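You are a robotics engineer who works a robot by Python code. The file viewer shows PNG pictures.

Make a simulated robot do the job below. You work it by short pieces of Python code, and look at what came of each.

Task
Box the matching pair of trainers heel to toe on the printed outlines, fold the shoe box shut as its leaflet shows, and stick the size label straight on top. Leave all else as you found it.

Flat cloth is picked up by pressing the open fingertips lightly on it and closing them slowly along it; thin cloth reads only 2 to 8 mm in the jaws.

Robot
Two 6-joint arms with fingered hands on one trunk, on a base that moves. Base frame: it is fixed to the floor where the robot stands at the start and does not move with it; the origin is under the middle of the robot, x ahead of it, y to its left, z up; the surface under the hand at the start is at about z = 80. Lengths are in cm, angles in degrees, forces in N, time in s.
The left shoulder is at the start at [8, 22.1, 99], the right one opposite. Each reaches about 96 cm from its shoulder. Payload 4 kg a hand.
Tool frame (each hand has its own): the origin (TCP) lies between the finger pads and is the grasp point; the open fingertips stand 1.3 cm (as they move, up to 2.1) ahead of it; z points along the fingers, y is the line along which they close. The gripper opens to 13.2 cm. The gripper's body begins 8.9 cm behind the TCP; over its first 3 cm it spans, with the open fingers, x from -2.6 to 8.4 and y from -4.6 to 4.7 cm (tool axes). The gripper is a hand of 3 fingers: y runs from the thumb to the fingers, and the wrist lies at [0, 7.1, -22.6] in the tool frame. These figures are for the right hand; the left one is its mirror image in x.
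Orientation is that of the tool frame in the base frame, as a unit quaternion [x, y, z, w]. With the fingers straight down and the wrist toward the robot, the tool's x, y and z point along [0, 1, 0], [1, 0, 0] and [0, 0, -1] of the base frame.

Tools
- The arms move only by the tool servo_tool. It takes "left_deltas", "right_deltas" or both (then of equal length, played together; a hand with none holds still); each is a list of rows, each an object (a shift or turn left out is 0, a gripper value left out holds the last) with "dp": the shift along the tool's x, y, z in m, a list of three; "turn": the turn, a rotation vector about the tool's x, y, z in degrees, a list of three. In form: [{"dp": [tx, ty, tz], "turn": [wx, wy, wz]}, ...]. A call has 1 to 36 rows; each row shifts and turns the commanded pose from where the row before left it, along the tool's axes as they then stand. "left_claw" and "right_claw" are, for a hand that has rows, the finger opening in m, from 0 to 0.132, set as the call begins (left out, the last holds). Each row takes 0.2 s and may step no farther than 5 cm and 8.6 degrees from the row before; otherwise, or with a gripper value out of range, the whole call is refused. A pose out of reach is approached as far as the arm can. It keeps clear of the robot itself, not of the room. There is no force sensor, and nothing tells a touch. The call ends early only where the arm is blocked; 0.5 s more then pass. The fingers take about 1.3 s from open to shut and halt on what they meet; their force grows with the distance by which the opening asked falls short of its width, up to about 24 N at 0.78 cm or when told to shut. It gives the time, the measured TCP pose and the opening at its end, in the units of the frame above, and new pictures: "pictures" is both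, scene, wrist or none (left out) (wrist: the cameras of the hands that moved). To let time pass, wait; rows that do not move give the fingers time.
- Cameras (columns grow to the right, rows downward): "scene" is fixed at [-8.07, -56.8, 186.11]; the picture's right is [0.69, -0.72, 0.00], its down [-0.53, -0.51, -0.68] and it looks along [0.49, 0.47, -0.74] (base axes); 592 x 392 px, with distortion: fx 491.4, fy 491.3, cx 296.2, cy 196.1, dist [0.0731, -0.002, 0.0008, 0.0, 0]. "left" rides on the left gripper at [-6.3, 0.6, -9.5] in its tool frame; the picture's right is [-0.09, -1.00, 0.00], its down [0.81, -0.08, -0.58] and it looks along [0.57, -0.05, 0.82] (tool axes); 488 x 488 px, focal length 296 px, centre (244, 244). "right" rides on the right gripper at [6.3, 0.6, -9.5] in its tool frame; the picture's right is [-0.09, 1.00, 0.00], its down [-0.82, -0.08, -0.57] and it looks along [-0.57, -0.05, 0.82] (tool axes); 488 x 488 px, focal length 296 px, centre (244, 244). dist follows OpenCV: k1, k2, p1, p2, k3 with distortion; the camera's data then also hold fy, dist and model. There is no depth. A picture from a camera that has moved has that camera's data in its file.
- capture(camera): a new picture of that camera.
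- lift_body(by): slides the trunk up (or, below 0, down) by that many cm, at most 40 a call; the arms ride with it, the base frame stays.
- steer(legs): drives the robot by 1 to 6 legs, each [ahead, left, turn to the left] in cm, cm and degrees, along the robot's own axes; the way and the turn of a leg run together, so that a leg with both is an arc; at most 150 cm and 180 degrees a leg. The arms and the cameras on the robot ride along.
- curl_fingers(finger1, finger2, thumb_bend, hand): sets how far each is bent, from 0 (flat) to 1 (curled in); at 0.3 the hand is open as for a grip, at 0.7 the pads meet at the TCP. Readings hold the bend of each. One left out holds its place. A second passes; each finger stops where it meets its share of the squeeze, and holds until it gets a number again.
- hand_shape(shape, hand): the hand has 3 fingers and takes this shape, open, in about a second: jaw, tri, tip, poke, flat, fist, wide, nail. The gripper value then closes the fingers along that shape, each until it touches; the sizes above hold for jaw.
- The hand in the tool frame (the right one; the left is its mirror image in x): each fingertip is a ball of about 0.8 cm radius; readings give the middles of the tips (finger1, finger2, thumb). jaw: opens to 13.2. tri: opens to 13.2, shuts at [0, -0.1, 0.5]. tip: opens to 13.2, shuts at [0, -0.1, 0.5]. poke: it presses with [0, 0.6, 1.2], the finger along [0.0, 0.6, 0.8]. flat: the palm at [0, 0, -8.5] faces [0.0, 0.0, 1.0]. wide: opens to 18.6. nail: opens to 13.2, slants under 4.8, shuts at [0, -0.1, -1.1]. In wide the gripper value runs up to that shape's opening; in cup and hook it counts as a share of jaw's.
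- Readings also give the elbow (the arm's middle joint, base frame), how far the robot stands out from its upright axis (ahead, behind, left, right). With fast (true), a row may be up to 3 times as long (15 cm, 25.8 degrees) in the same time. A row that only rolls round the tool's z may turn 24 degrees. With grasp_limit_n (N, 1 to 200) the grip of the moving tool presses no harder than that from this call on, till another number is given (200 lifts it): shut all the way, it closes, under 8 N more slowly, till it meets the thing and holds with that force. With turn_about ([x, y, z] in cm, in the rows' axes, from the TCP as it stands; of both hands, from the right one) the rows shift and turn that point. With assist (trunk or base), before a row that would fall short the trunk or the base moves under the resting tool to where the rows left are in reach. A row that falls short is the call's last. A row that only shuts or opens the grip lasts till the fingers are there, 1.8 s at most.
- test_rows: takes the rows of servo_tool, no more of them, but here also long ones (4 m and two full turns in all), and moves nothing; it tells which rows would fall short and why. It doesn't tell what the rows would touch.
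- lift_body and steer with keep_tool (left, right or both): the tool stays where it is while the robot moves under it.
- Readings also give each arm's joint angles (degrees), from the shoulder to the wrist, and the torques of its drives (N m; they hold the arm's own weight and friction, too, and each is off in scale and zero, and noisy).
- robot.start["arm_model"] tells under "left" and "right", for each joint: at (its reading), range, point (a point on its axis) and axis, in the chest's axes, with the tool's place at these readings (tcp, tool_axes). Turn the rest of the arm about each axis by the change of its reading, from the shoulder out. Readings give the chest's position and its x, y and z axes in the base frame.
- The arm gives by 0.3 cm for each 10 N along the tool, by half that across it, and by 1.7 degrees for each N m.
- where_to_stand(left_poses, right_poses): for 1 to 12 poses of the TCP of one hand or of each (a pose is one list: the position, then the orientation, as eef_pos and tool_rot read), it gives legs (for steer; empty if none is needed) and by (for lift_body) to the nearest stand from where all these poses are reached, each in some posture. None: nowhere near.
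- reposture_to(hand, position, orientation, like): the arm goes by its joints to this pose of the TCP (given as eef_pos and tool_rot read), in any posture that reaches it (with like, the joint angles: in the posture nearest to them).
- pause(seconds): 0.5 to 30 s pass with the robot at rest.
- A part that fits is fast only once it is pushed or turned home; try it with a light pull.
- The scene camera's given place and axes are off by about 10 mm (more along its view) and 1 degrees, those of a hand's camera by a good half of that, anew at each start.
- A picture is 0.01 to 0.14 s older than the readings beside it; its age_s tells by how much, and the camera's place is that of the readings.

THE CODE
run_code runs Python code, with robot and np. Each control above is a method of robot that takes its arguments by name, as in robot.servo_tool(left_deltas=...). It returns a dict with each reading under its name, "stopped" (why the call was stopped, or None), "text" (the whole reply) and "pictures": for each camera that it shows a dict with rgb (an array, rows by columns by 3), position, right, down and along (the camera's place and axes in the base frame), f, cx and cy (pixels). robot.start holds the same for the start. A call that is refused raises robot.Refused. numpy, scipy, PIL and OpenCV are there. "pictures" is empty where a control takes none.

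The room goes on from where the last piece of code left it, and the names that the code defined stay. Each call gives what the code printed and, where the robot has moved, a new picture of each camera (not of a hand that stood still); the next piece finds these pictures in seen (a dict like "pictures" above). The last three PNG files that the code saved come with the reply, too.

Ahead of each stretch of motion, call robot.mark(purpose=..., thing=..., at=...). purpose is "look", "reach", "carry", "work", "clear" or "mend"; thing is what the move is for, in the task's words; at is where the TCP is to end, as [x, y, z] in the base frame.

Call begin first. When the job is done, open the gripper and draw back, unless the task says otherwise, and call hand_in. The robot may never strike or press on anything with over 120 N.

Request:
begin()

```text
The code runs in /workdir/runs/start0.
clock: 0.0
left_eef_pos: [57.35, 40.12, 41.63]
left_tool_rot: [0.685, 0.685, 0.224, 0.104]
left_gripper_width: 13.19
left_shape: jaw
left_bend: [0.3, 0.3, 0.3]
left_fingertips: [[-1.25, 7.44, 0.43], [1.2, 7.42, 0.46], [-0.02, -7.58, 0.45]]
left_joint angles: [17.2, 14.5, 0.0, 83.6, -12.8, -107.8, -16.7]
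left_joint torques: [0.53, 14.37, -0.11, 9.57, -0.22, -0.05, 0.1]
left_elbow: [20.6, 25.91, 63.71]
right_eef_pos: [23.09, -34.35, 104.41]
right_tool_rot: [0.708, 0.707, -0.002, -0.001]
right_gripper_width: 13.19
right_shape: jaw
right_bend: [0.3, 0.3, 0.3]
right_fingertips: [[1.25, 7.37, 0.53], [-1.12, 7.31, 0.53], [0.01, -7.53, 0.41]]
right_joint angles: [29.2, 77.8, 0.0, 129.6, 20.3, 115.0, -14.2]
right_joint torques: [0.16, 16.34, -0.97, -1.63, 0.3, -0.58, -0.21]
right_elbow: [40.44, -40.19, 94.8]
trunk travel left (down, up): [-24.3, 59.7]
robot x, y, heading: [-0.36, 0.14, -0.1]
stands out: [65.4, 29.0, 42.3, 47.8]
chest position: [0.27, -0.03, 99.1]
chest axes: [[1.0, 0.0, -0.0026], [0.0, 1.0, 0.0003], [0.0026, -0.0003, 1.0]]
at 0 s; pictures: scene, right, left
```

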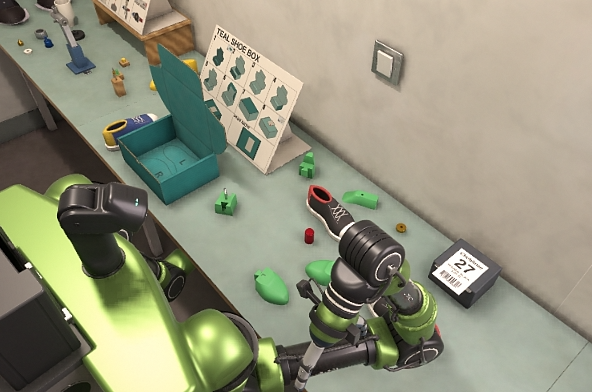

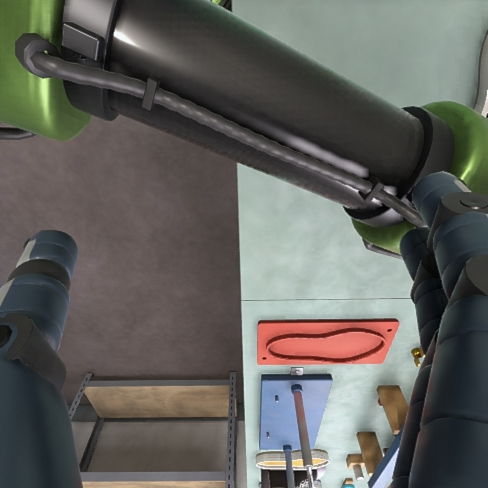

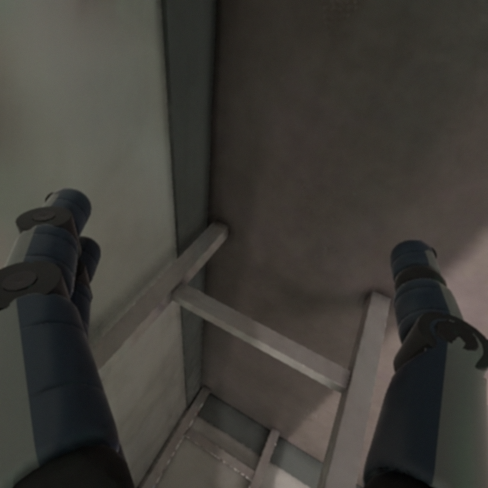

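```python
import numpy as np, cv2, json
from PIL import Image
S=robot.start
print(S.keys())
for k,v in S['pictures'].items():
    print(k,{a:(b if a!='rgb' else b.shape) for a,b in v.items()})
print(json.dumps(S['arm_model'],default=str))
def crop(p,x0,y0,x1,y1,s,name):
    im=Image.fromarray(p['rgb'] if isinstance(p,dict) else p).crop((x0,y0,x1,y1))
    im=im.resize((int((x1-x0)*s),int((y1-y0)*s)),Image.LANCZOS); im.save(name)
sc=S['pictures']['scene']
crop(sc,0,0,592,392,2.5,'a.png')
crop(sc,90,10,330,220,5,'b.png')
crop(sc,230,140,520,392,4,'c.png')
```

```text
dict_keys(['stopped', 'text', 'clock', 'left_eef_pos', 'left_tool_rot', 'left_gripper_width', 'left_shape', 'left_bend', 'left_fingertips', 'left_joint angles', 'left_joint torques', 'left_elbow', 'right_eef_pos', 'right_tool_rot', 'right_gripper_width', 'right_shape', 'right_bend', 'right_fingertips', 'right_joint angles', 'right_joint torques', 'right_elbow', 'trunk travel left (down, up)', 'robot x, y, heading', 'stands out', 'chest position', 'chest axes', 'pictures', 'arm_model'])
scene {'position': array([ -8.07, -56.8 , 186.11]), 'right': array([ 0.6915, -0.7223,  0.    ]), 'down': array([-0.5326, -0.5099, -0.6755]), 'along': array([ 0.488 ,  0.4672, -0.7373]), 'f': 491.4, 'cx': 296.2, 'cy': 196.1, 'fy': 491.3, 'dist': array([ 0.0731, -0.002 ,  0.0008,  0.    ,  0.    ]), 'model': 'radial', 'age_s': 0.017, 'rgb': (392, 592, 3)}
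right {'position': array([ 23.73, -28.04, 113.73]), 'right': array([ 0.9956, -0.0936, -0.0035]), 'down': array([-0.0745, -0.8136,  0.5766]), 'along': array([-0.0568, -0.5738, -0.8171]), 'f': 296.3, 'cx': 244.0, 'cy': 244.0, 'age_s': 0.05, 'rgb': (488, 488, 3)}
left {'position': array([53.79, 32.1 , 49.3 ]), 'right': array([-0.8854, -0.0515, -0.4621]), 'down': array([-0.3575,  0.7108,  0.6058]), 'along': array([ 0.2972,  0.7015, -0.6477]), 'f': 296.3, 'cx': 244.0, 'cy': 244.0, 'age_s': 0.047, 'rgb': (488, 488, 3)}
{"left": {"at": [17.17, 14.5, 0.0, 83.62, -12.84, -107.83, -16.71], "range": [[-107.0, 107.0], [-66.0, 124.0], [0.0, 0.0], [2.0, 147.0], [-164.0, 164.0], [-115.0, 115.0], [-172.0, 172.0]], "point": [[7.72, 22.12, 10.39], [7.74, 22.12, 0.03], [10.46, 22.94, -10.86], [20.32, 25.96, -35.3], [31.19, 29.32, -37.48], [53.18, 36.11, -34.14], [51.61, 37.17, -40.88]], "axis": [[-0.0026, 0.0003, 1.0], [0.2951, -0.9555, 0.0011], [0.0, 0.0, 0.0], [0.2951, -0.9555, 0.0011], [-0.9455, -0.2922, -0.1436], [0.3183, -0.9224, -0.2188], [0.2244, -0.1509, 0.9627]], "slides": [false, false, false, false, false, false, false], "tcp": [57.13, 40.09, -57.11], "tool_axes": [[-0.0401, 0.9857, 0.1639], [0.8901, -0.0393, 0.4541], [0.454, 0.1641, -0.8758]]}, "right": {"at": [29.17, 77.76, 0.0, 129.59, 20.28, 114.97, -14.23], "range": [[-107.0, 107.0], [-66.0, 124.0], [0.0, 0.0], [2.0, 147.0], [-164.0, 164.0], [-115.0, 115.0], [-172.0, 172.0]], "point": [[7.72, -22.05, 10.4], [7.74, -22.05, 0.04], [17.35, -27.41, -2.32], [40.46, -40.3, -4.11], [38.98, -39.49, 7.35], [29.6, -34.28, 27.98], [25.11, -34.28, 22.61]], "axis": [[0.0026, -0.0003, -1.0], [-0.4873, -0.8732, -0.001], [0.0, 0.0, 0.0], [-0.4873, -0.8732, -0.001], [-0.4035, 0.2242, 0.8871], [-0.1887, -0.9691, 0.1591], [-0.6413, -0.0011, -0.7673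]], "slides": [false, false, false, false, false, false, false], "tcp": [22.57, -34.31, 5.41], "tool_axes": [[0.0001, 1.0, -0.0016], [1.0, -0.0001, 0.002], [0.002, -0.0016, -1.0]]}}
at 0 s; pictures: a.png, b.png, c.png
```

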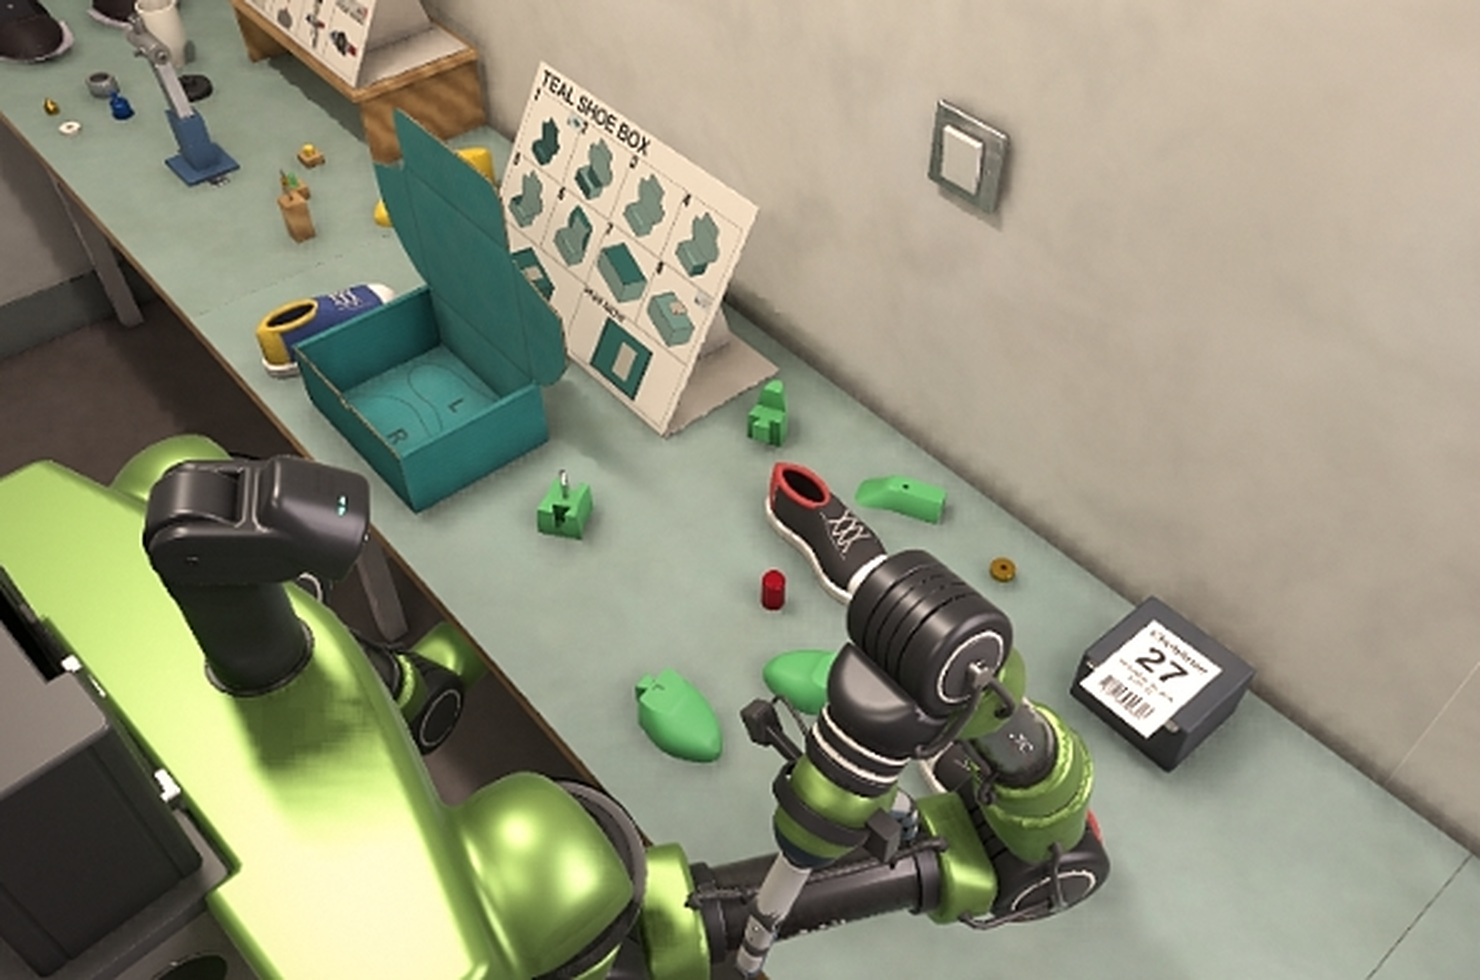

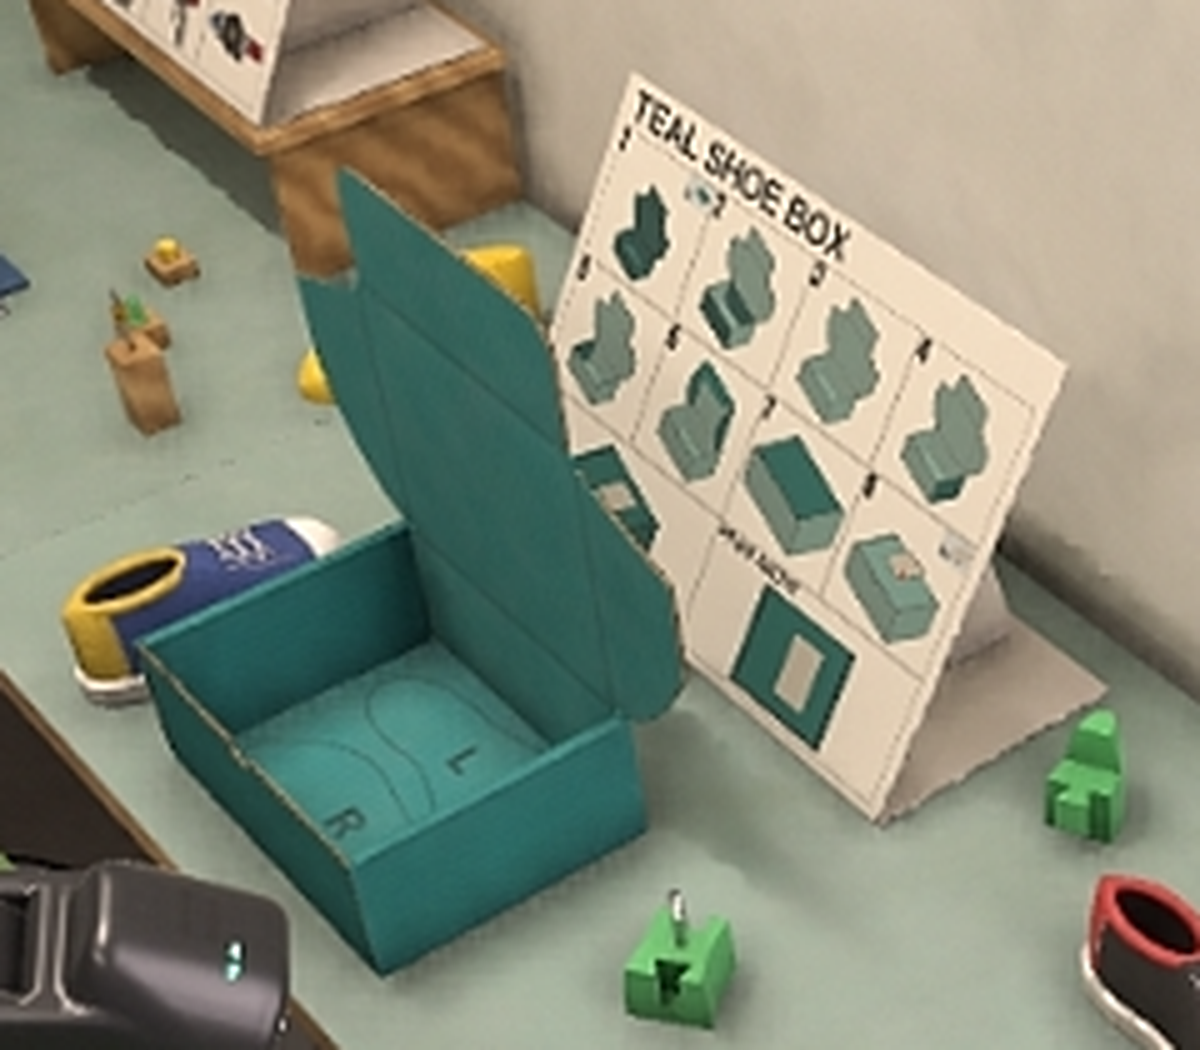

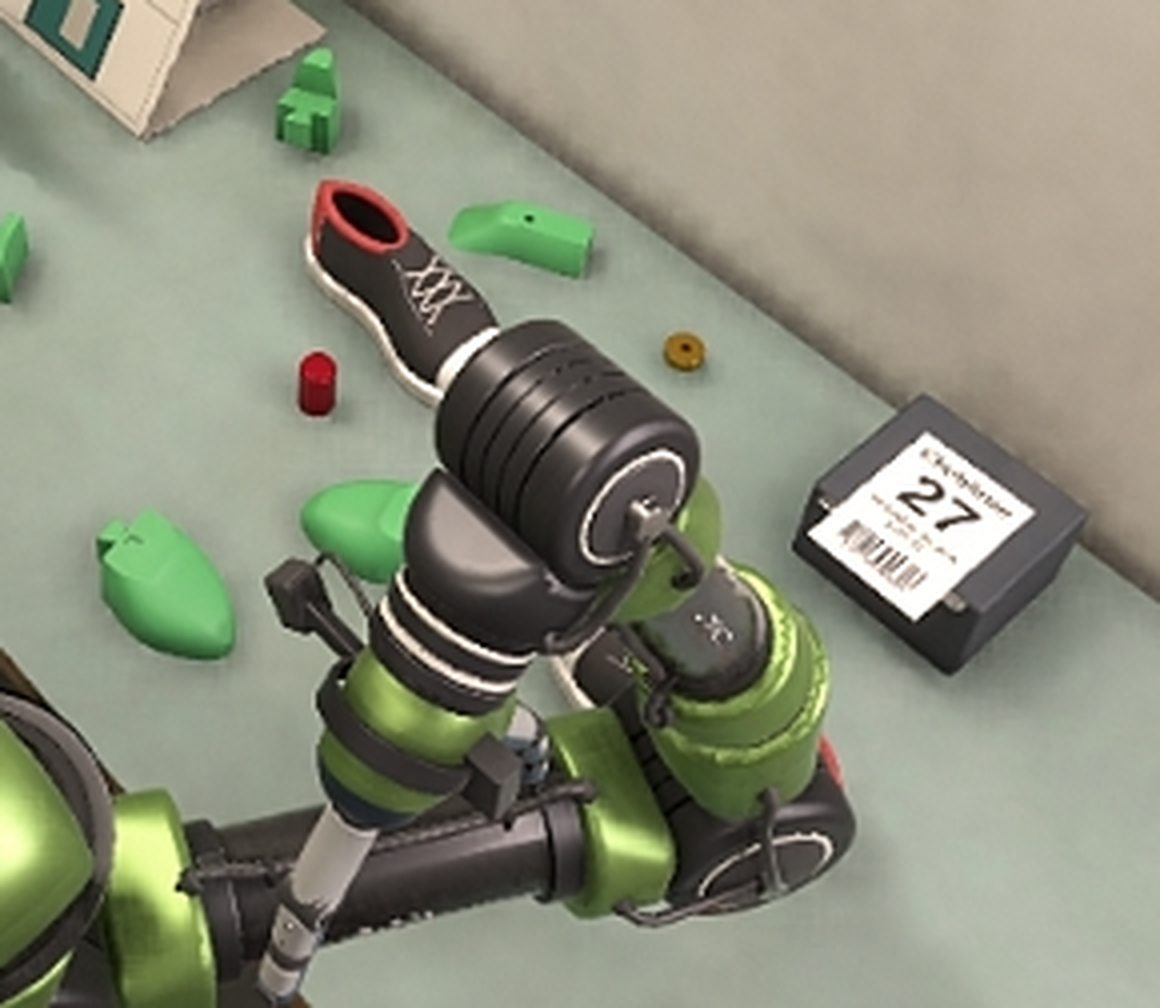

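```python
from scipy.spatial.transform import Rotation as Rot
def ray(p,u,v):
    K=np.array([[p['f'],0,p['cx']],[0,p.get('fy',p['f']),p['cy']],[0,0,1.]])
    d=np.array(p.get('dist',np.zeros(5)),float)
    n=cv2.undistortPoints(np.array([[[u,v]]],float),K,d)[0,0]
    r=n[0]*np.array(p['right'])+n[1]*np.array(p['down'])+np.array(p['along'])
    return r/np.linalg.norm(r)
def bp(p,u,v,z=80.):
    r=ray(p,u,v); o=np.array(p['position']); return o+r*(z-o[2])/r[2]
def bpp(p,u,v,P0,n):
    r=ray(p,u,v); o=np.array(p['position']); n=np.array(n,float); return o+r*((np.array(P0)-o)@n)/(r@n)
def proj(p,P):
    P=np.atleast_2d(np.array(P,float))-np.array(p['position'])
    z=P@np.array(p['along']); x=P@np.array(p['right'])/z; y=P@np.array(p['down'])/z
    d=np.array(p.get('dist',np.zeros(5)),float); r2=x*x+y*y
    k=1+d[0]*r2+d[1]*r2**2+d[4]*r2**3
    xd=x*k+2*d[2]*x*y+d[3]*(r2+2*x*x); yd=y*k+d[2]*(r2+2*y*y)+2*d[3]*x*y
    return np.stack([p['f']*xd+p['cx'],p.get('fy',p['f'])*yd+p['cy']],1)
def tri(obs):
    A=np.zeros((3,3));b=np.zeros(3)
    for p,u,v in obs:
        r=ray(p,u,v);M=np.eye(3)-np.outer(r,r);A+=M;b+=M@np.array(p['position'])
    X=np.linalg.solve(A,b)
    return X,[np.round(proj(p,X)[0]-[u,v],1) for p,u,v in obs]
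def ortho(p,x0,x1,y0,y1,z,s,name=None,grid=5):
    # up = +x, left = +y
    H=int((x1-x0)*s);W=int((y1-y0)*s)
    xs=x1-(np.arange(H)+.5)/s; ys=y1-(np.arange(W)+.5)/s
    X,Y=np.meshgrid(xs,ys,indexing='ij')
    uv=proj(p,np.stack([X.ravel(),Y.ravel(),np.full(X.size,z)],1)).reshape(H,W,2).astype(np.float32)
    im=cv2.remap(p['rgb'],uv[...,0]-0.5,uv[...,1]-0.5,cv2.INTER_CUBIC)
    im=np.ascontiguousarray(im)
    if grid:
        ov=im.copy()
        for x in np.arange(np.ceil(x0/grid)*grid,x1,grid):
            r=int((x1-x)*s);cv2.line(ov,(0,r),(W,r),(255,255,0),1);cv2.putText(im,'%g'%x,(2,r-2),0,0.45,(255,0,0),1);cv2.putText(ov,'%g'%x,(2,r-2),0,0.45,(255,0,0),1)
        for y in np.arange(np.ceil(y0/grid)*grid,y1,grid):
            c=int((y1-y)*s);cv2.line(ov,(c,0),(c,H),(255,255,0),1);cv2.putText(im,'%g'%y,(c+2,12),0,0.45,(255,0,0),1);cv2.putText(ov,'%g'%y,(c+2,12),0,0.45,(255,0,0),1)
        im=cv2.addWeighted(im,0.7,ov,0.3,0)
    if name: Image.fromarray(im).save(name)
    return im
ortho(sc,20,100,-70,80,80,10,'a.png')
np.set_printoptions(precision=2,suppress=True)
def B(x,y): return (90+x/5,10+y/5)
for n,(x,y) in dict(fr=(385,975),br=(648,828),fl=(165,748),inbl=(432,640)).items(): print(n,bp(sc,*B(x,y)))
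for z in (88,89,90,91):
    print(z,[bp(sc,*B(x,y),z) for x,y in [(355,868),(632,712),(140,643),(408,520)]])
crop(S['pictures']['right'],0,0,488,488,2,'b.png')
```

```text
fr [34.06 34.81 80.  ]
br [52.17 33.1  80.  ]
fl [36.03 60.05 80.  ]
inbl [53.71 56.51 80.  ]
88 [array([34.47, 35.54, 88.  ]), array([53.24, 34.38, 88.  ]), array([36.82, 60.17, 88.  ]), array([55.06, 58.39, 88.  ])]
89 [array([34.04, 34.59, 89.  ]), array([52.61, 33.45, 89.  ]), array([36.37, 58.98, 89.  ]), array([54.42, 57.21, 89.  ])]
90 [array([33.61, 33.65, 90.  ]), array([51.99, 32.52, 90.  ]), array([35.91, 57.78, 90.  ]), array([53.78, 56.04, 90.  ])]
91 [array([33.17, 32.71, 91.  ]), array([51.36, 31.59, 91.  ]), array([35.45, 56.59, 91.  ]), array([53.13, 54.87, 91.  ])]
at 0 s; pictures: a.png, b.png
```

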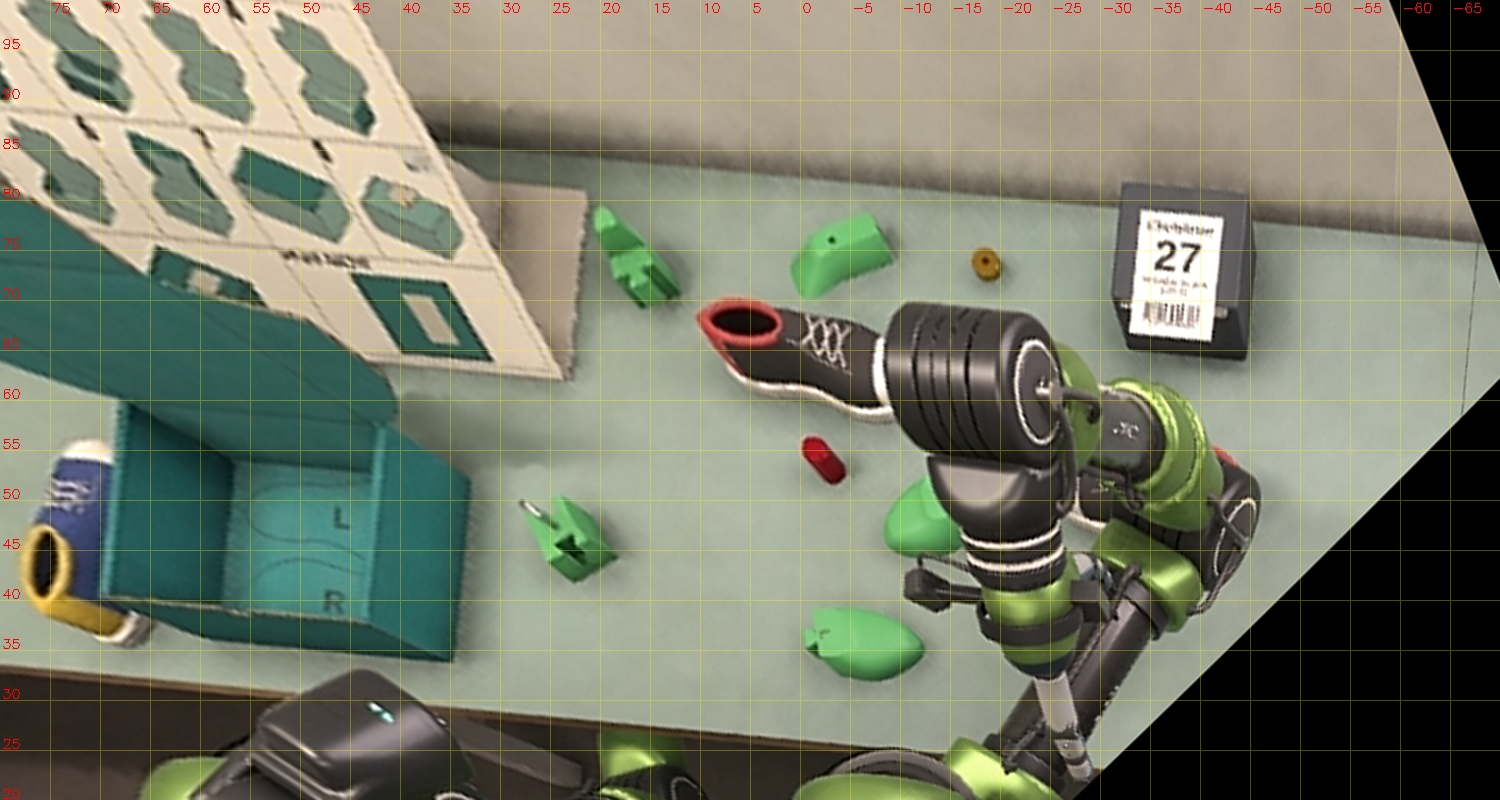

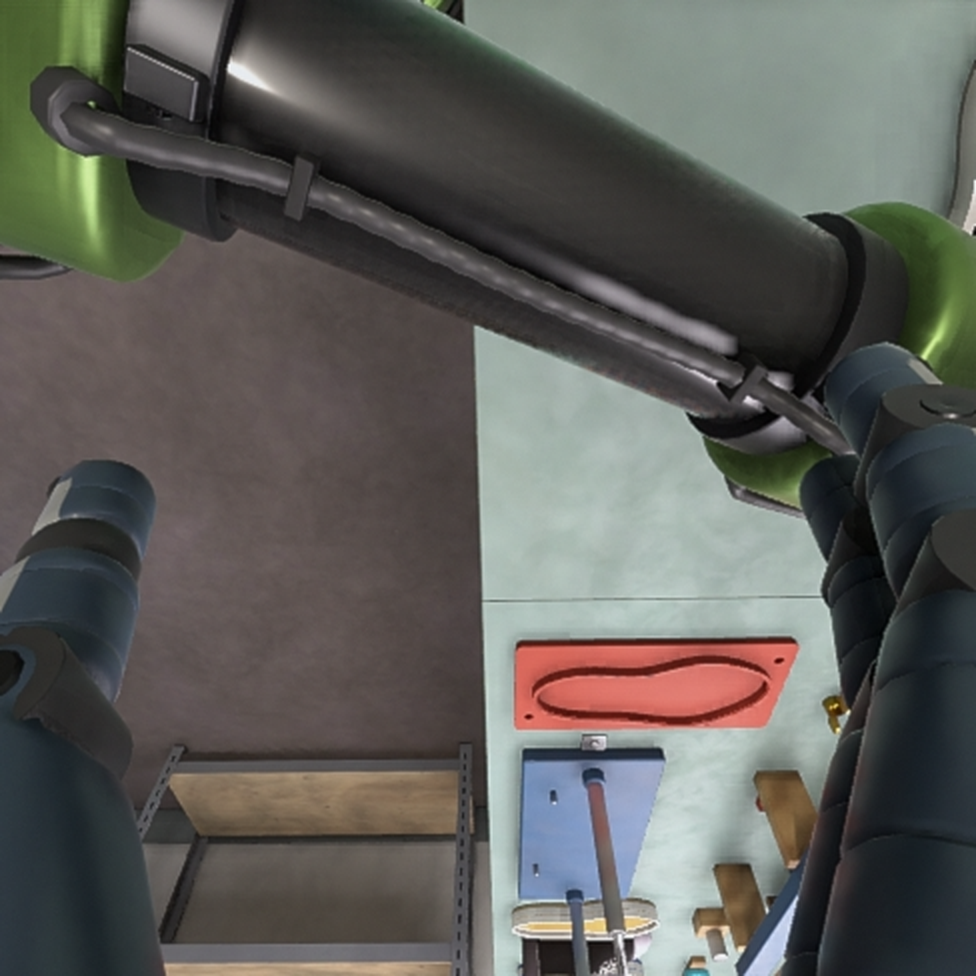

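```python
lc=S['pictures']['left']; rc=S['pictures']['right']
im=(np.clip((lc['rgb']/255.)**0.6,0,1)*255).astype(np.uint8)
crop(im,0,0,488,488,2,'a.png')
print('feet left cam',bp(lc,222,226,0),bp(lc,380,295,0))
print('wall/floor',bp(lc,214,60,0),bp(lc,203,385,0))
print('2nd frame feet',bp(lc,205,392,0),bp(lc,275,432,0))
print('scene feet',bp(sc,396/2.5,640/2.5,0),bp(sc,133/2.5,323/2.5,0))
print('edge by right cam',bp(rc,237,170),bp(rc,241,300),bp(rc,243,400))
print('seam',bp(rc,243,300),bp(rc,400,298))
for u,v in [(0,112),(200,330),(300,440),(600,790)]: print('edge scene',bp(sc,u/2.5,v/2.5))
crop(sc,190,15,315,185,7,'b.png')
crop(sc,420,225,510,315,10,'c.png')
```

```text
feet left cam [82.96 82.31  0.  ] [42.65 84.32  0.  ]
wall/floor [84.51 45.49  0.  ] [ 95.43 206.77   0.  ]
2nd frame feet [ 94.57 216.5    0.  ] [ 50.27 213.55   0.  ]
scene feet [44.41 81.05  0.  ] [ 56.24 198.21   0.  ]
edge by right cam [ 21.56 -40.97  80.  ] [ 19.87 -62.65  80.  ] [ 17.2  -93.85  80.  ]
seam [ 20.19 -62.68  80.  ] [ 45.17 -64.49  80.  ]
edge scene [ 40.09 149.8   80.  ]
edge scene [33.82 81.24 80.  ]
edge scene [31.39 54.5  80.  ]
edge scene [24.91 -6.68 80.  ]
at 0 s; pictures: a.png, b.png, c.png
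```

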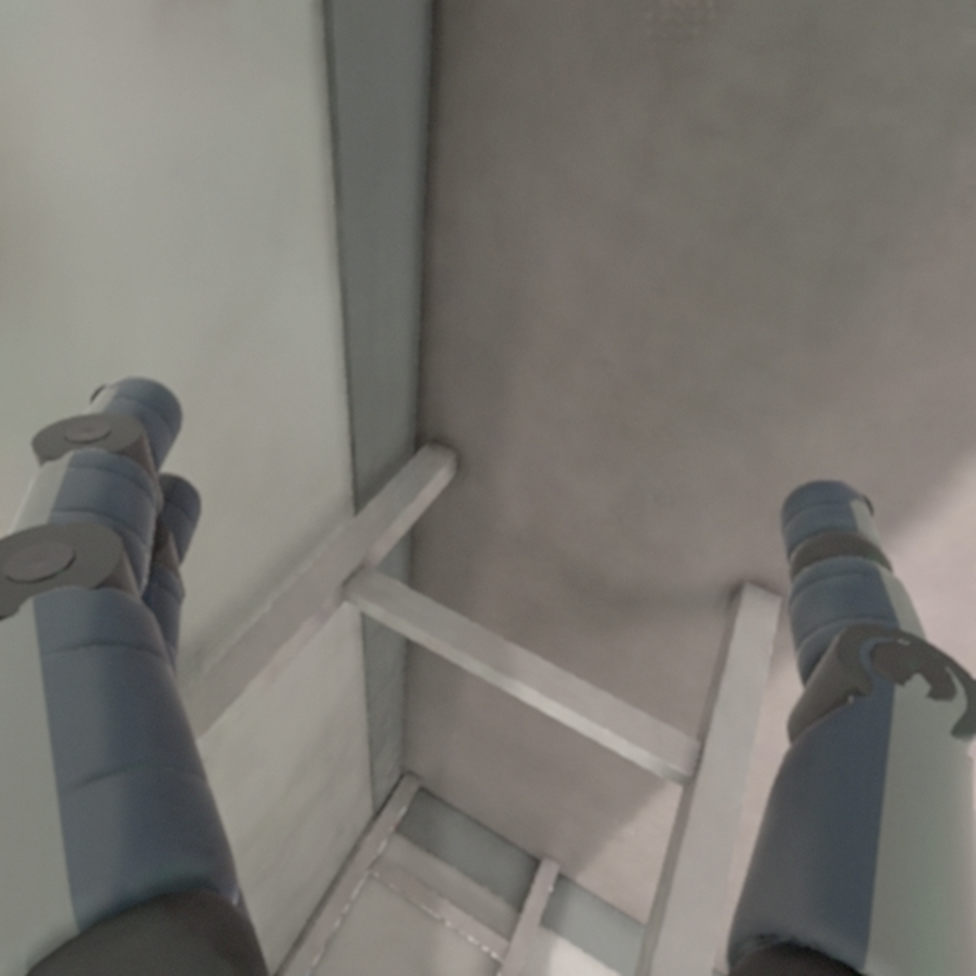

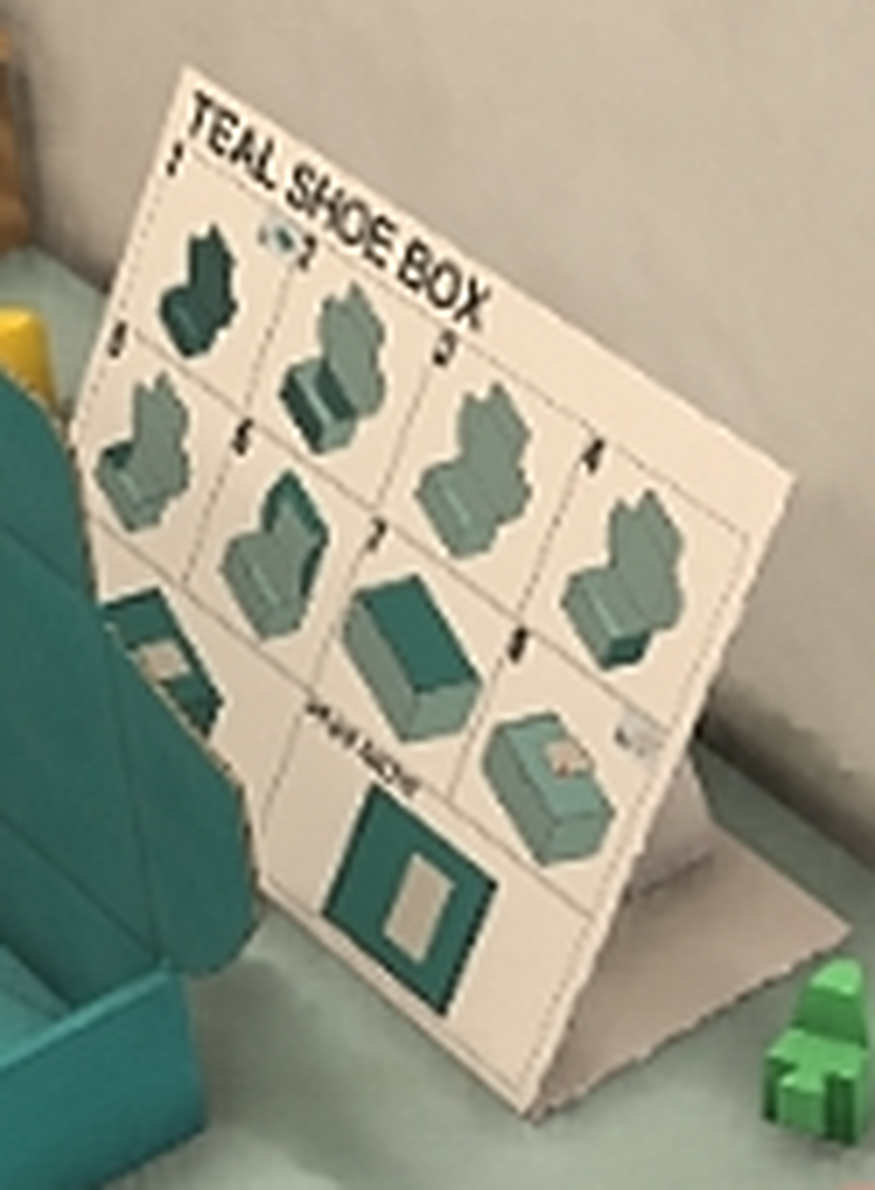

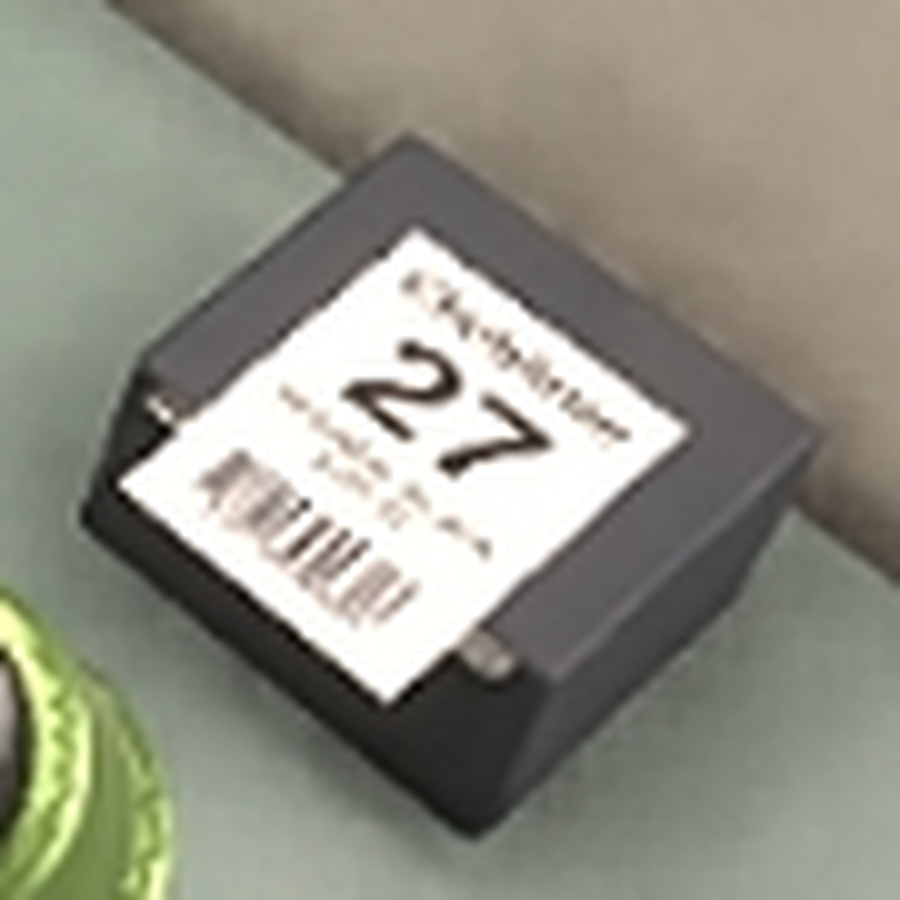

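```python
from scipy.optimize import least_squares
AM=S['arm_model']
ACT=[0,1,3,4,5,6]
def _rm(ax,a):
    x,y,z=ax;c=np.cos(a);s=np.sin(a);C=1-c
    return np.array([[c+x*x*C,x*y*C-z*s,x*z*C+y*s],[y*x*C+z*s,c+y*y*C,y*z*C-x*s],[z*x*C-y*s,z*y*C+x*s,c+z*z*C]])
MD={}
for h in ('left','right'):
    m=AM[h]; ax=np.array(m['axis']); n=np.linalg.norm(ax,axis=1); n[n==0]=1
    U,_,Vt=np.linalg.svd(np.array(m['tool_axes']).T)
    MD[h]=dict(at=np.array(m['at']),rng=np.array(m['range']),pt=np.array(m['point']),ax=ax/n[:,None],tcp=np.array(m['tcp']),R=U@Vt)
def fk_c(h,q):
    m=MD[h];R=np.eye(3);t=np.zeros(3);pts=[]
    for i in range(7):
        pts.append(R@m['pt'][i]+t)
        if i==2: continue
        Ri=_rm(m['ax'][i],np.radians(q[i]-m['at'][i])); ti=m['pt'][i]-Ri@m['pt'][i]
        t=R@ti+t;R=R@Ri
    return R@m['tcp']+t,R@m['R'],np.array(pts)
def chest_of(r): return np.array(r['chest position']),np.array(r['chest axes']).T
def mkchest(x,y,z,hd): return np.array([x,y,z]),Rot.from_euler('z',hd,degrees=True).as_matrix()
def fk(h,q,ch):
    p,R,pts=fk_c(h,q);return ch[1]@p+ch[0],ch[1]@R,pts@ch[1].T+ch[0]
def ik(h,P,R,ch,q0):
    m=MD[h];Pc=ch[1].T@(np.array(P,float)-ch[0]);Rc=ch[1].T@R
    def f(x):
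        q=np.zeros(7);q[ACT]=x;p,Rr,_=fk_c(h,q)
        return np.r_[p-Pc,20*Rot.from_matrix(Rr@Rc.T).as_rotvec()]
    lo=m['rng'][ACT,0];hi=m['rng'][ACT,1]
    r=least_squares(f,np.clip(np.array(q0,float)[ACT],lo+1e-3,hi-1e-3),bounds=(lo,hi),max_nfev=60)
    q=np.zeros(7);q[ACT]=r.x;return q,np.linalg.norm(r.fun)
def ik_all(h,P,R,ch):
    out=[]
    for j5 in (-120,-40,40,120):
      for j6 in (-60,60):
        for j7 in (-120,0,120):
            q,e=ik(h,P,R,ch,[0,40,0,80,j5,j6,j7])
            if e<0.1 and not any(np.abs(q-o).max()<2 for o in out): out.append(q)
    return out
def margin(h,q):
    r=MD[h]['rng'][ACT];x=np.array(q)[ACT];return np.minimum(x-r[:,0],r[:,1]-x).min()
def Rzy(z,y):
    z=np.array(z,float);z/=np.linalg.norm(z);y=np.array(y,float);y-=z*(y@z);y/=np.linalg.norm(y);return np.stack([np.cross(y,z),y,z],1)
def pose(r,h): return np.array(r[h+'_eef_pos'],float),Rot.from_quat(r[h+'_tool_rot']).as_matrix()
ch0=chest_of(S)
for h in ('left','right'):
    p,R,pts=fk(h,S[h+'_joint angles'],ch0);print(h,p,pose(S,h)[0]);print(pts)
    p,R,pts=fk_c(h,[0,0,0,90,0,0,0]);print('zero',p);print(R);print(pts)
```

```text
left [57.25 40.09 41.84] [57.35 40.12 41.63]
[[  8.02  22.09 109.48]
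 [  8.01  22.09  99.12]
 [ 10.7   22.91  88.22]
 [ 20.5   25.95  63.75]
 [ 31.36  29.31  61.54]
 [ 53.35  36.11  64.82]
 [ 51.77  37.17  58.08]]
zero [ 67.65  22.1  -32.03]
[[ 0.   -0.64  0.76]
 [ 1.    0.    0.  ]
 [-0.    0.76  0.64]]
[[  7.72  22.12  10.39]
 [  7.74  22.12   0.03]
 [  7.77  22.11 -11.22]
 [ 11.64  22.1  -37.47]
 [ 22.59  22.11 -41.23]
 [ 45.85  22.1  -41.17]
 [ 52.85  22.1  -41.15]]
right [ 22.85 -34.36 104.45] [ 23.09 -34.35 104.41]
[[  8.02 -22.08 109.47]
 [  8.01 -22.08  99.11]
 [ 17.61 -27.45  96.73]
 [ 40.71 -40.35  94.9 ]
 [ 39.25 -39.54 106.36]
 [ 29.91 -34.32 127.01]
 [ 25.42 -34.32 121.64]]
zero [ 67.64 -22.05 -32.02]
[[-0.   -0.64  0.76]
 [ 1.    0.    0.  ]
 [-0.    0.76  0.64]]
[[  7.72 -22.05  10.4 ]
 [  7.74 -22.05   0.04]
 [  7.77 -22.06 -11.21]
 [ 11.63 -22.06 -37.45]
 [ 22.59 -22.06 -41.22]
 [ 45.84 -22.06 -41.16]
 [ 52.84 -22.05 -41.14]]
at 0 s; pictures: none, as the robot has not moved
```

```python
np.set_printoptions(precision=1,suppress=True,linewidth=160)
def yawR(a): return Rot.from_euler('z',a,degrees=True).as_matrix()
def down(yaw,tilt=0,side=0):
    # tool y toward the robot (-x) turned by yaw; tilt>0: fingers point forward; side>0: fingers point to the left
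    R=Rzy([0,0,-1],[-1,0,0])
    return yawR(yaw)@Rot.from_euler('x',side,degrees=True).as_matrix()@Rot.from_euler('y',-tilt,degrees=True).as_matrix()@R
for cz in (115,130):
  for by in (0,20):
    ch=mkchest(0,by,cz,0);print('== chest',cz,by)
    for n,P,R in [('A',[63,0,84],down(-8,10)),('B',[50,-34,84],down(0,10)),('L',[48,48,85],down(-5,15)),('R',[40,44,85],down(-5,0))]:
        print(n,[q[ACT] for q in ik_all('right',P,R,ch)])
```

```text
== chest 115 0
A [array([ -27.9,   30.7,  101.4,  -26.7,  -88.5, -154.2]), array([-27.9,  30.7, 101.4, 153.3,  88.5,  25.8])]
B [array([  20.9,   11.1,  134.1, -164. ,   97. ,  -11.8]), array([ 20.9,  11.1, 134.2,  15.9, -97. , 168.2])]
L []
R [array([ -69.3,   72.2,   24.6,  -38.2,  -85.4, -106.5]), array([-69.3,  72.2,  24.7, 141.8,  85.4,  73.5])]
== chest 115 20
A [array([  -4.6,   23.9,  113.5,   -9.6,  -88.2, -171.5])]
B [array([  45.5,   24.1,  113.2, -146.7,   96.3,  -29.2]), array([ 45.6,  24.1, 113.2,  33.3, -96.3, 150.8])]
L [array([ -61.6,   41.1,   82.3,  -48.7,  -92.6, -129.9]), array([-61.6,  41. ,  82.3, 131.3,  92.6,  50.1])]
R [array([ -61.6,   36.4,   96.2,  -38.6, -109.5, -134.3]), array([-61.6,  36.4,  96.2, 141.4, 109.5,  45.7])]
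== chest 130 0
A [array([ -28. ,   20.9,   89.7,  -28.7,  -69.4, -144.1]), array([-28. ,  20.9,  89.7, 151.3,  69.4,  35.9])]
B [array([  20.9,   -3.6,  121.2, -163.2,   70.5,  -19.5]), array([ 20.9,  -3.5, 121.2,  16.8, -70.6, 160.4])]
L []
R []
== chest 130 20
A [array([  -4.6,   12.5,  101.8,  -10.6,  -65.5, -167.4])]
B [array([  45.6,   12.8,  101.5, -145.9,   77.1,  -41.9]), array([ 45.6,  12.8, 101.5,  34.1, -77.1, 138.1])]
L [array([ -61.7,   33.7,   69.3,  -49.8,  -79.3, -114.4]), array([-61.7,  33.7,  69.3, 130.2,  79.3,  65.6])]
R [array([ -61.7,   26.2,   86.1,  -36.1,  -93.2, -121.7]), array([-61.7,  26.2,  86.1, 143.9,  93.2,  58.3])]
at 0 s; pictures: none, as the robot has not moved
```

```python
from scipy.spatial.transform import Slerp
last=S
def upd(r):
    global last
    last=r
    if r.get('stopped'): print('STOPPED:',r['stopped'])
    return r
def show(r=None,hands=('left','right')):
    r=r or last
    for h in hands:
        P,R=pose(r,h)
        print(h,'P',np.round(P,2).tolist(),'z',np.round(R[:,2],2).tolist(),'y',np.round(R[:,1],2).tolist(),'w',r[h+'_gripper_width'],'q',np.array(r[h+'_joint angles'])[ACT])
    print('base',r['robot x, y, heading'],'chest',r['chest position'],'t',r['clock'])
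def rows_from(P0,R0,poses):
    rows=[];P,R=P0,R0
    for Pn,Rn in poses:
        rows.append({'dp':(R.T@(Pn-P)/100).tolist(),'turn':Rot.from_matrix(R.T@Rn).as_rotvec(degrees=True).tolist()});P,R=Pn,Rn
    return rows
def dense(P0,R0,wps,n=40,smooth=0):
    Ps=[P0];Rs=[R0]
    for P,R in wps:
        P=np.array(P,float);Pa,Ra=Ps[-1],Rs[-1];rv=Rot.from_matrix(Ra.T@R).as_rotvec()
        m=max(2,int(max(np.linalg.norm(P-Pa)/0.25,np.degrees(np.linalg.norm(rv))/0.5)))
        for t in np.arange(1,m+1)/m: Ps.append(Pa+(P-Pa)*t);Rs.append(Ra@Rot.from_rotvec(rv*t).as_matrix())
    Ps=np.array(Ps);Rs=np.array(Rs)
    if smooth:
        k=int(smooth/0.25);N=len(Ps);Pn=Ps.copy();Rn=Rs.copy()
        for i in range(N):
            w=min(k,i,N-1-i);Pn[i]=Ps[i-w:i+w+1].mean(0);U,_,Vt=np.linalg.svd(Rs[i-w:i+w+1].mean(0));Rn[i]=U@Vt
        Ps,Rs=Pn,Rn
    return Ps,Rs
def cost(Ps,Rs,step,ang):
    d=np.linalg.norm(np.diff(Ps,axis=0),axis=1)/step
    a=np.degrees(Rot.from_matrix(np.einsum('nji,njk->nik',Rs[:-1],Rs[1:])).magnitude())/ang
    return np.r_[0,np.cumsum(np.maximum(d,a)+1e-9)]
def resample(Ps,Rs,step=4.0,ang=7.0,n=None,ease=True):
    s=cost(Ps,Rs,step,ang)
    if n is None: n=int(np.ceil(s[-1]))+(1 if ease and s[-1]>1.5 else 0)
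    n=max(n,1);w=np.ones(n)
    if ease and n>=3: w[0]=w[-1]=0.5
    ts=np.minimum(np.cumsum(w)/w.sum()*s[-1],s[-1])
    sl=Slerp(s,Rot.from_matrix(Rs))
    return [(np.array([np.interp(t,s,Ps[:,k]) for k in range(3)]),sl(t).as_matrix()) for t in ts]
def plan(h,wps,step=4.0,ang=7.0,smooth=0,n=None,ease=True,start=None):
    P0,R0=start or pose(last,h);return resample(*dense(P0,R0,wps,smooth=smooth),step,ang,n,ease)
def plan_j(h,qs,step=4.0,ang=7.0,n=None,smooth=10,end=None):
    q0=np.array(last[h+'_joint angles'],float);ch=chest_of(last);Q=[q0]
    for q in qs:
        q=np.array(q,float)
        if len(q)==6: t=np.zeros(7);t[ACT]=q;q=t
        a=Q[-1];m=max(2,int(np.abs(q-a).max()))
        Q+= [a+(q-a)*t for t in np.arange(1,m+1)/m]
    Q=np.array(Q);N=len(Q);Q=np.array([Q[i-min(smooth,i,N-1-i):i+min(smooth,i,N-1-i)+1].mean(0) for i in range(N)])
    F=[fk(h,q,ch) for q in Q];P0,R0=pose(last,h);dP=P0-F[0][0];dR=F[0][1].T@R0
    ts=np.linspace(1,0,N);rv=Rot.from_matrix(dR).as_rotvec()
    Ps=np.array([f[0]+dP*t for f,t in zip(F,ts)]);Rs=np.array([f[1]@Rot.from_rotvec(rv*t).as_matrix() for f,t in zip(F,ts)])
    return resample(Ps,Rs,step,ang,n)
def sim(h,poses,q0=None,ch=None,every=1,verbose=True):
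    q=np.array(last[h+'_joint angles'] if q0 is None else q0,float);ch=ch or chest_of(last);worst=0;mm=999
    for i,(P,R) in enumerate(poses):
        qn,e=ik(h,P,R,ch,q);dq=np.abs(qn-q).max();q=qn;pts=fk(h,q,ch)[2];worst=max(worst,e);mm=min(mm,margin(h,q))
        if verbose and (i%every==0 or i==len(poses)-1): print(i,P,q[ACT],'err %.2f dq %.0f'%(e,dq),'elb',pts[3],'wr',pts[5])
    return q,worst,mm
def go(left=None,right=None,pictures='none',test=False,**kw):
    n=max(len(left or []),len(right or []));a={}
    for h,ps in (('left',left),('right',right)):
        if ps:
            rows=rows_from(*pose(last,h),ps);rows+=[{'dp':[0,0,0],'turn':[0,0,0]}]*(n-len(rows));a[h+'_deltas']=rows
    if test: return robot.test_rows(**a)['text']
    return upd(robot.servo_tool(pictures=pictures,**a,**kw))
pl=plan_j('left',[[80,12,84,-13,-100,-17]],step=4.2)
sim('left',pl,every=3)
print(go(left=pl,test=True))
robot.mark(purpose='reach',thing='shoe box (left arm out from under the bench)',at=pl[-1][0].tolist())
r=go(left=pl);show()
```

```text
0 [56.6 42.1 41.6] [  19.4   14.6   83.   -12.9 -107.2  -16.6] err 0.00 dq 2 elb [20.4 26.5 63.8] wr [52.9 37.9 64.6]
3 [50.7 52.9 41.4] [  32.9   14.    83.2  -12.9 -105.6  -16.7] err 0.00 dq 4 elb [18.7 29.  63.7] wr [47.6 47.7 64.2]
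6 [42.5 62.1 41.1] [  46.4   13.5   83.4  -12.9 -104.   -16.8] err 0.00 dq 4 elb [16.6 31.1 63.5] wr [40.3 56.  63.9]
9 [32.3 69.1 40.9] [  59.9   12.9   83.7  -13.  -102.4  -16.9] err 0.00 dq 4 elb [14.1 32.5 63.4] wr [31.3 62.3 63.5]
12 [20.8 73.6 40.7] [  73.3   12.3   83.9  -13.  -100.8  -16.9] err 0.00 dq 4 elb [11.4 33.3 63.3] wr [21.3 66.2 63.2]
14 [14.7 74.8 40.6] [  80.   12.   84.  -13. -100.  -17.] err 0.00 dq 2 elb [10.  33.4 63.2] wr [16.  67.3 63. ]
every row is in reach
left fingertips at the last pose, as now bent (base frame): [[19.2, 79.8, 43.9], [17.1, 80.8, 44.4], [11.2, 69.7, 36.4]]
left P [14.51, 74.76, 40.72] z [0.09, 0.56, -0.83] y [0.46, 0.71, 0.53] w 13.19 q [  80.3   11.7   84.9  -12.8 -100.5  -17.5]
right P [23.05, -34.35, 104.26] z [-0.0, -0.0, -1.0] y [1.0, -0.0, -0.0] w 13.19 q [ 29.   77.7 129.4  20.2 115.1 -14. ]
base [-0.36, 0.14, -0.1] chest [0.17, 0.0, 98.97] t 3.7
at 4 s; pictures: scene, left
```

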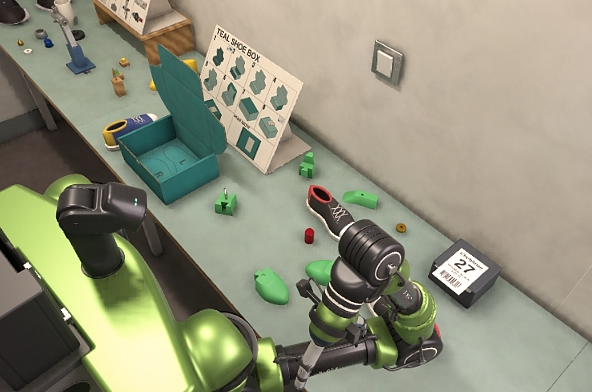

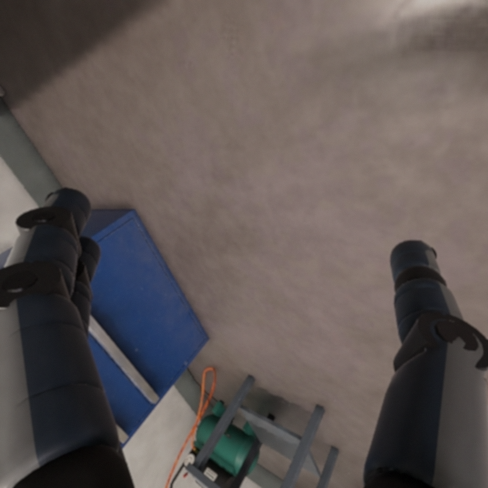

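```python
robot.mark(purpose='reach',thing='trainers (trunk up to working height)',at=[23,-34,130])
r=upd(robot.lift_body(by=26));show()
```

```text
left P [14.68, 74.58, 66.64] z [0.09, 0.55, -0.83] y [0.46, 0.71, 0.53] w 13.19 q [  80.3   11.7   85.3  -12.9 -100.9  -17.6]
right P [23.2, -34.3, 130.13] z [-0.0, -0.0, -1.0] y [1.0, -0.0, -0.0] w 13.19 q [ 29.   78.  129.2  20.2 115.  -14.1]
base [-0.36, 0.14, -0.1] chest [0.12, 0.11, 124.79] t 7.5
at 7 s; pictures: scene, right, left
```

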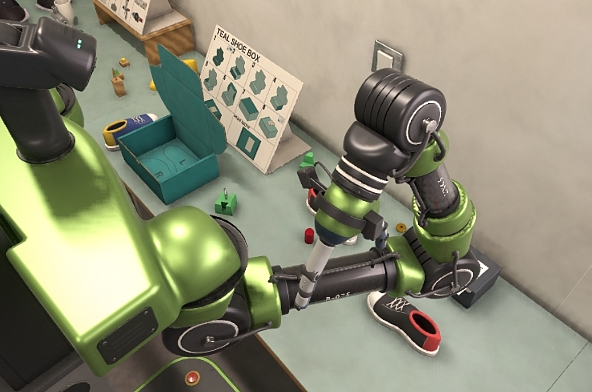

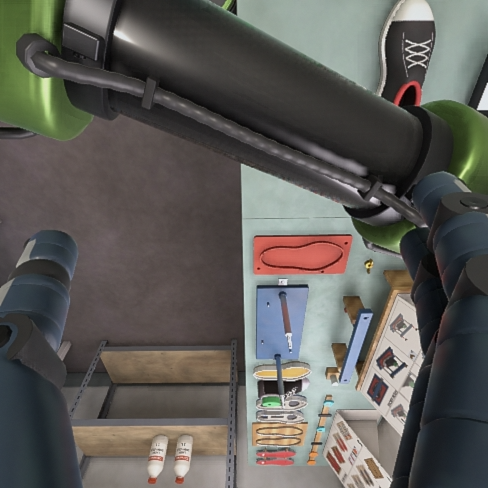

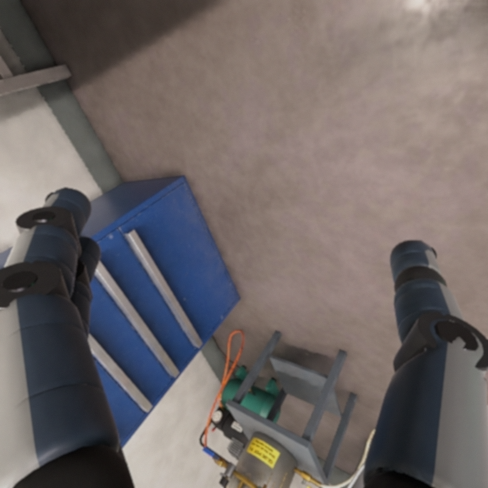

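```python
sc1=seen['scene'];rc1=seen['right']
a=ortho(sc1,35,65,-50,-15,81,25);b=ortho(rc1,35,65,-50,-15,81,25)
Image.fromarray(np.hstack([a,b])).save('a.png')
a=Image.fromarray(sc1['rgb']).crop((355,280,450,365)).resize((855,765),Image.LANCZOS)
b=Image.fromarray(rc1['rgb']).crop((360,0,455,110)).resize((660,765),Image.LANCZOS)
Image.fromarray(np.hstack([a,b])).save('b.png')
# average several scene frames for the box floor
fr=[robot.capture(camera='scene')['pictures']['scene']['rgb'].astype(float) for i in range(4)]
scm=dict(sc1);scm['rgb']=np.mean(fr,0).astype(np.uint8)
a=ortho(scm,32,58,30,62,80.3,30,grid=0)
a=np.clip((a.astype(float)-30)*1.8,0,255).astype(np.uint8)
Image.fromarray(a).save('c.png')
```

```text
at 7 s; pictures: a.png, b.png, c.png
```

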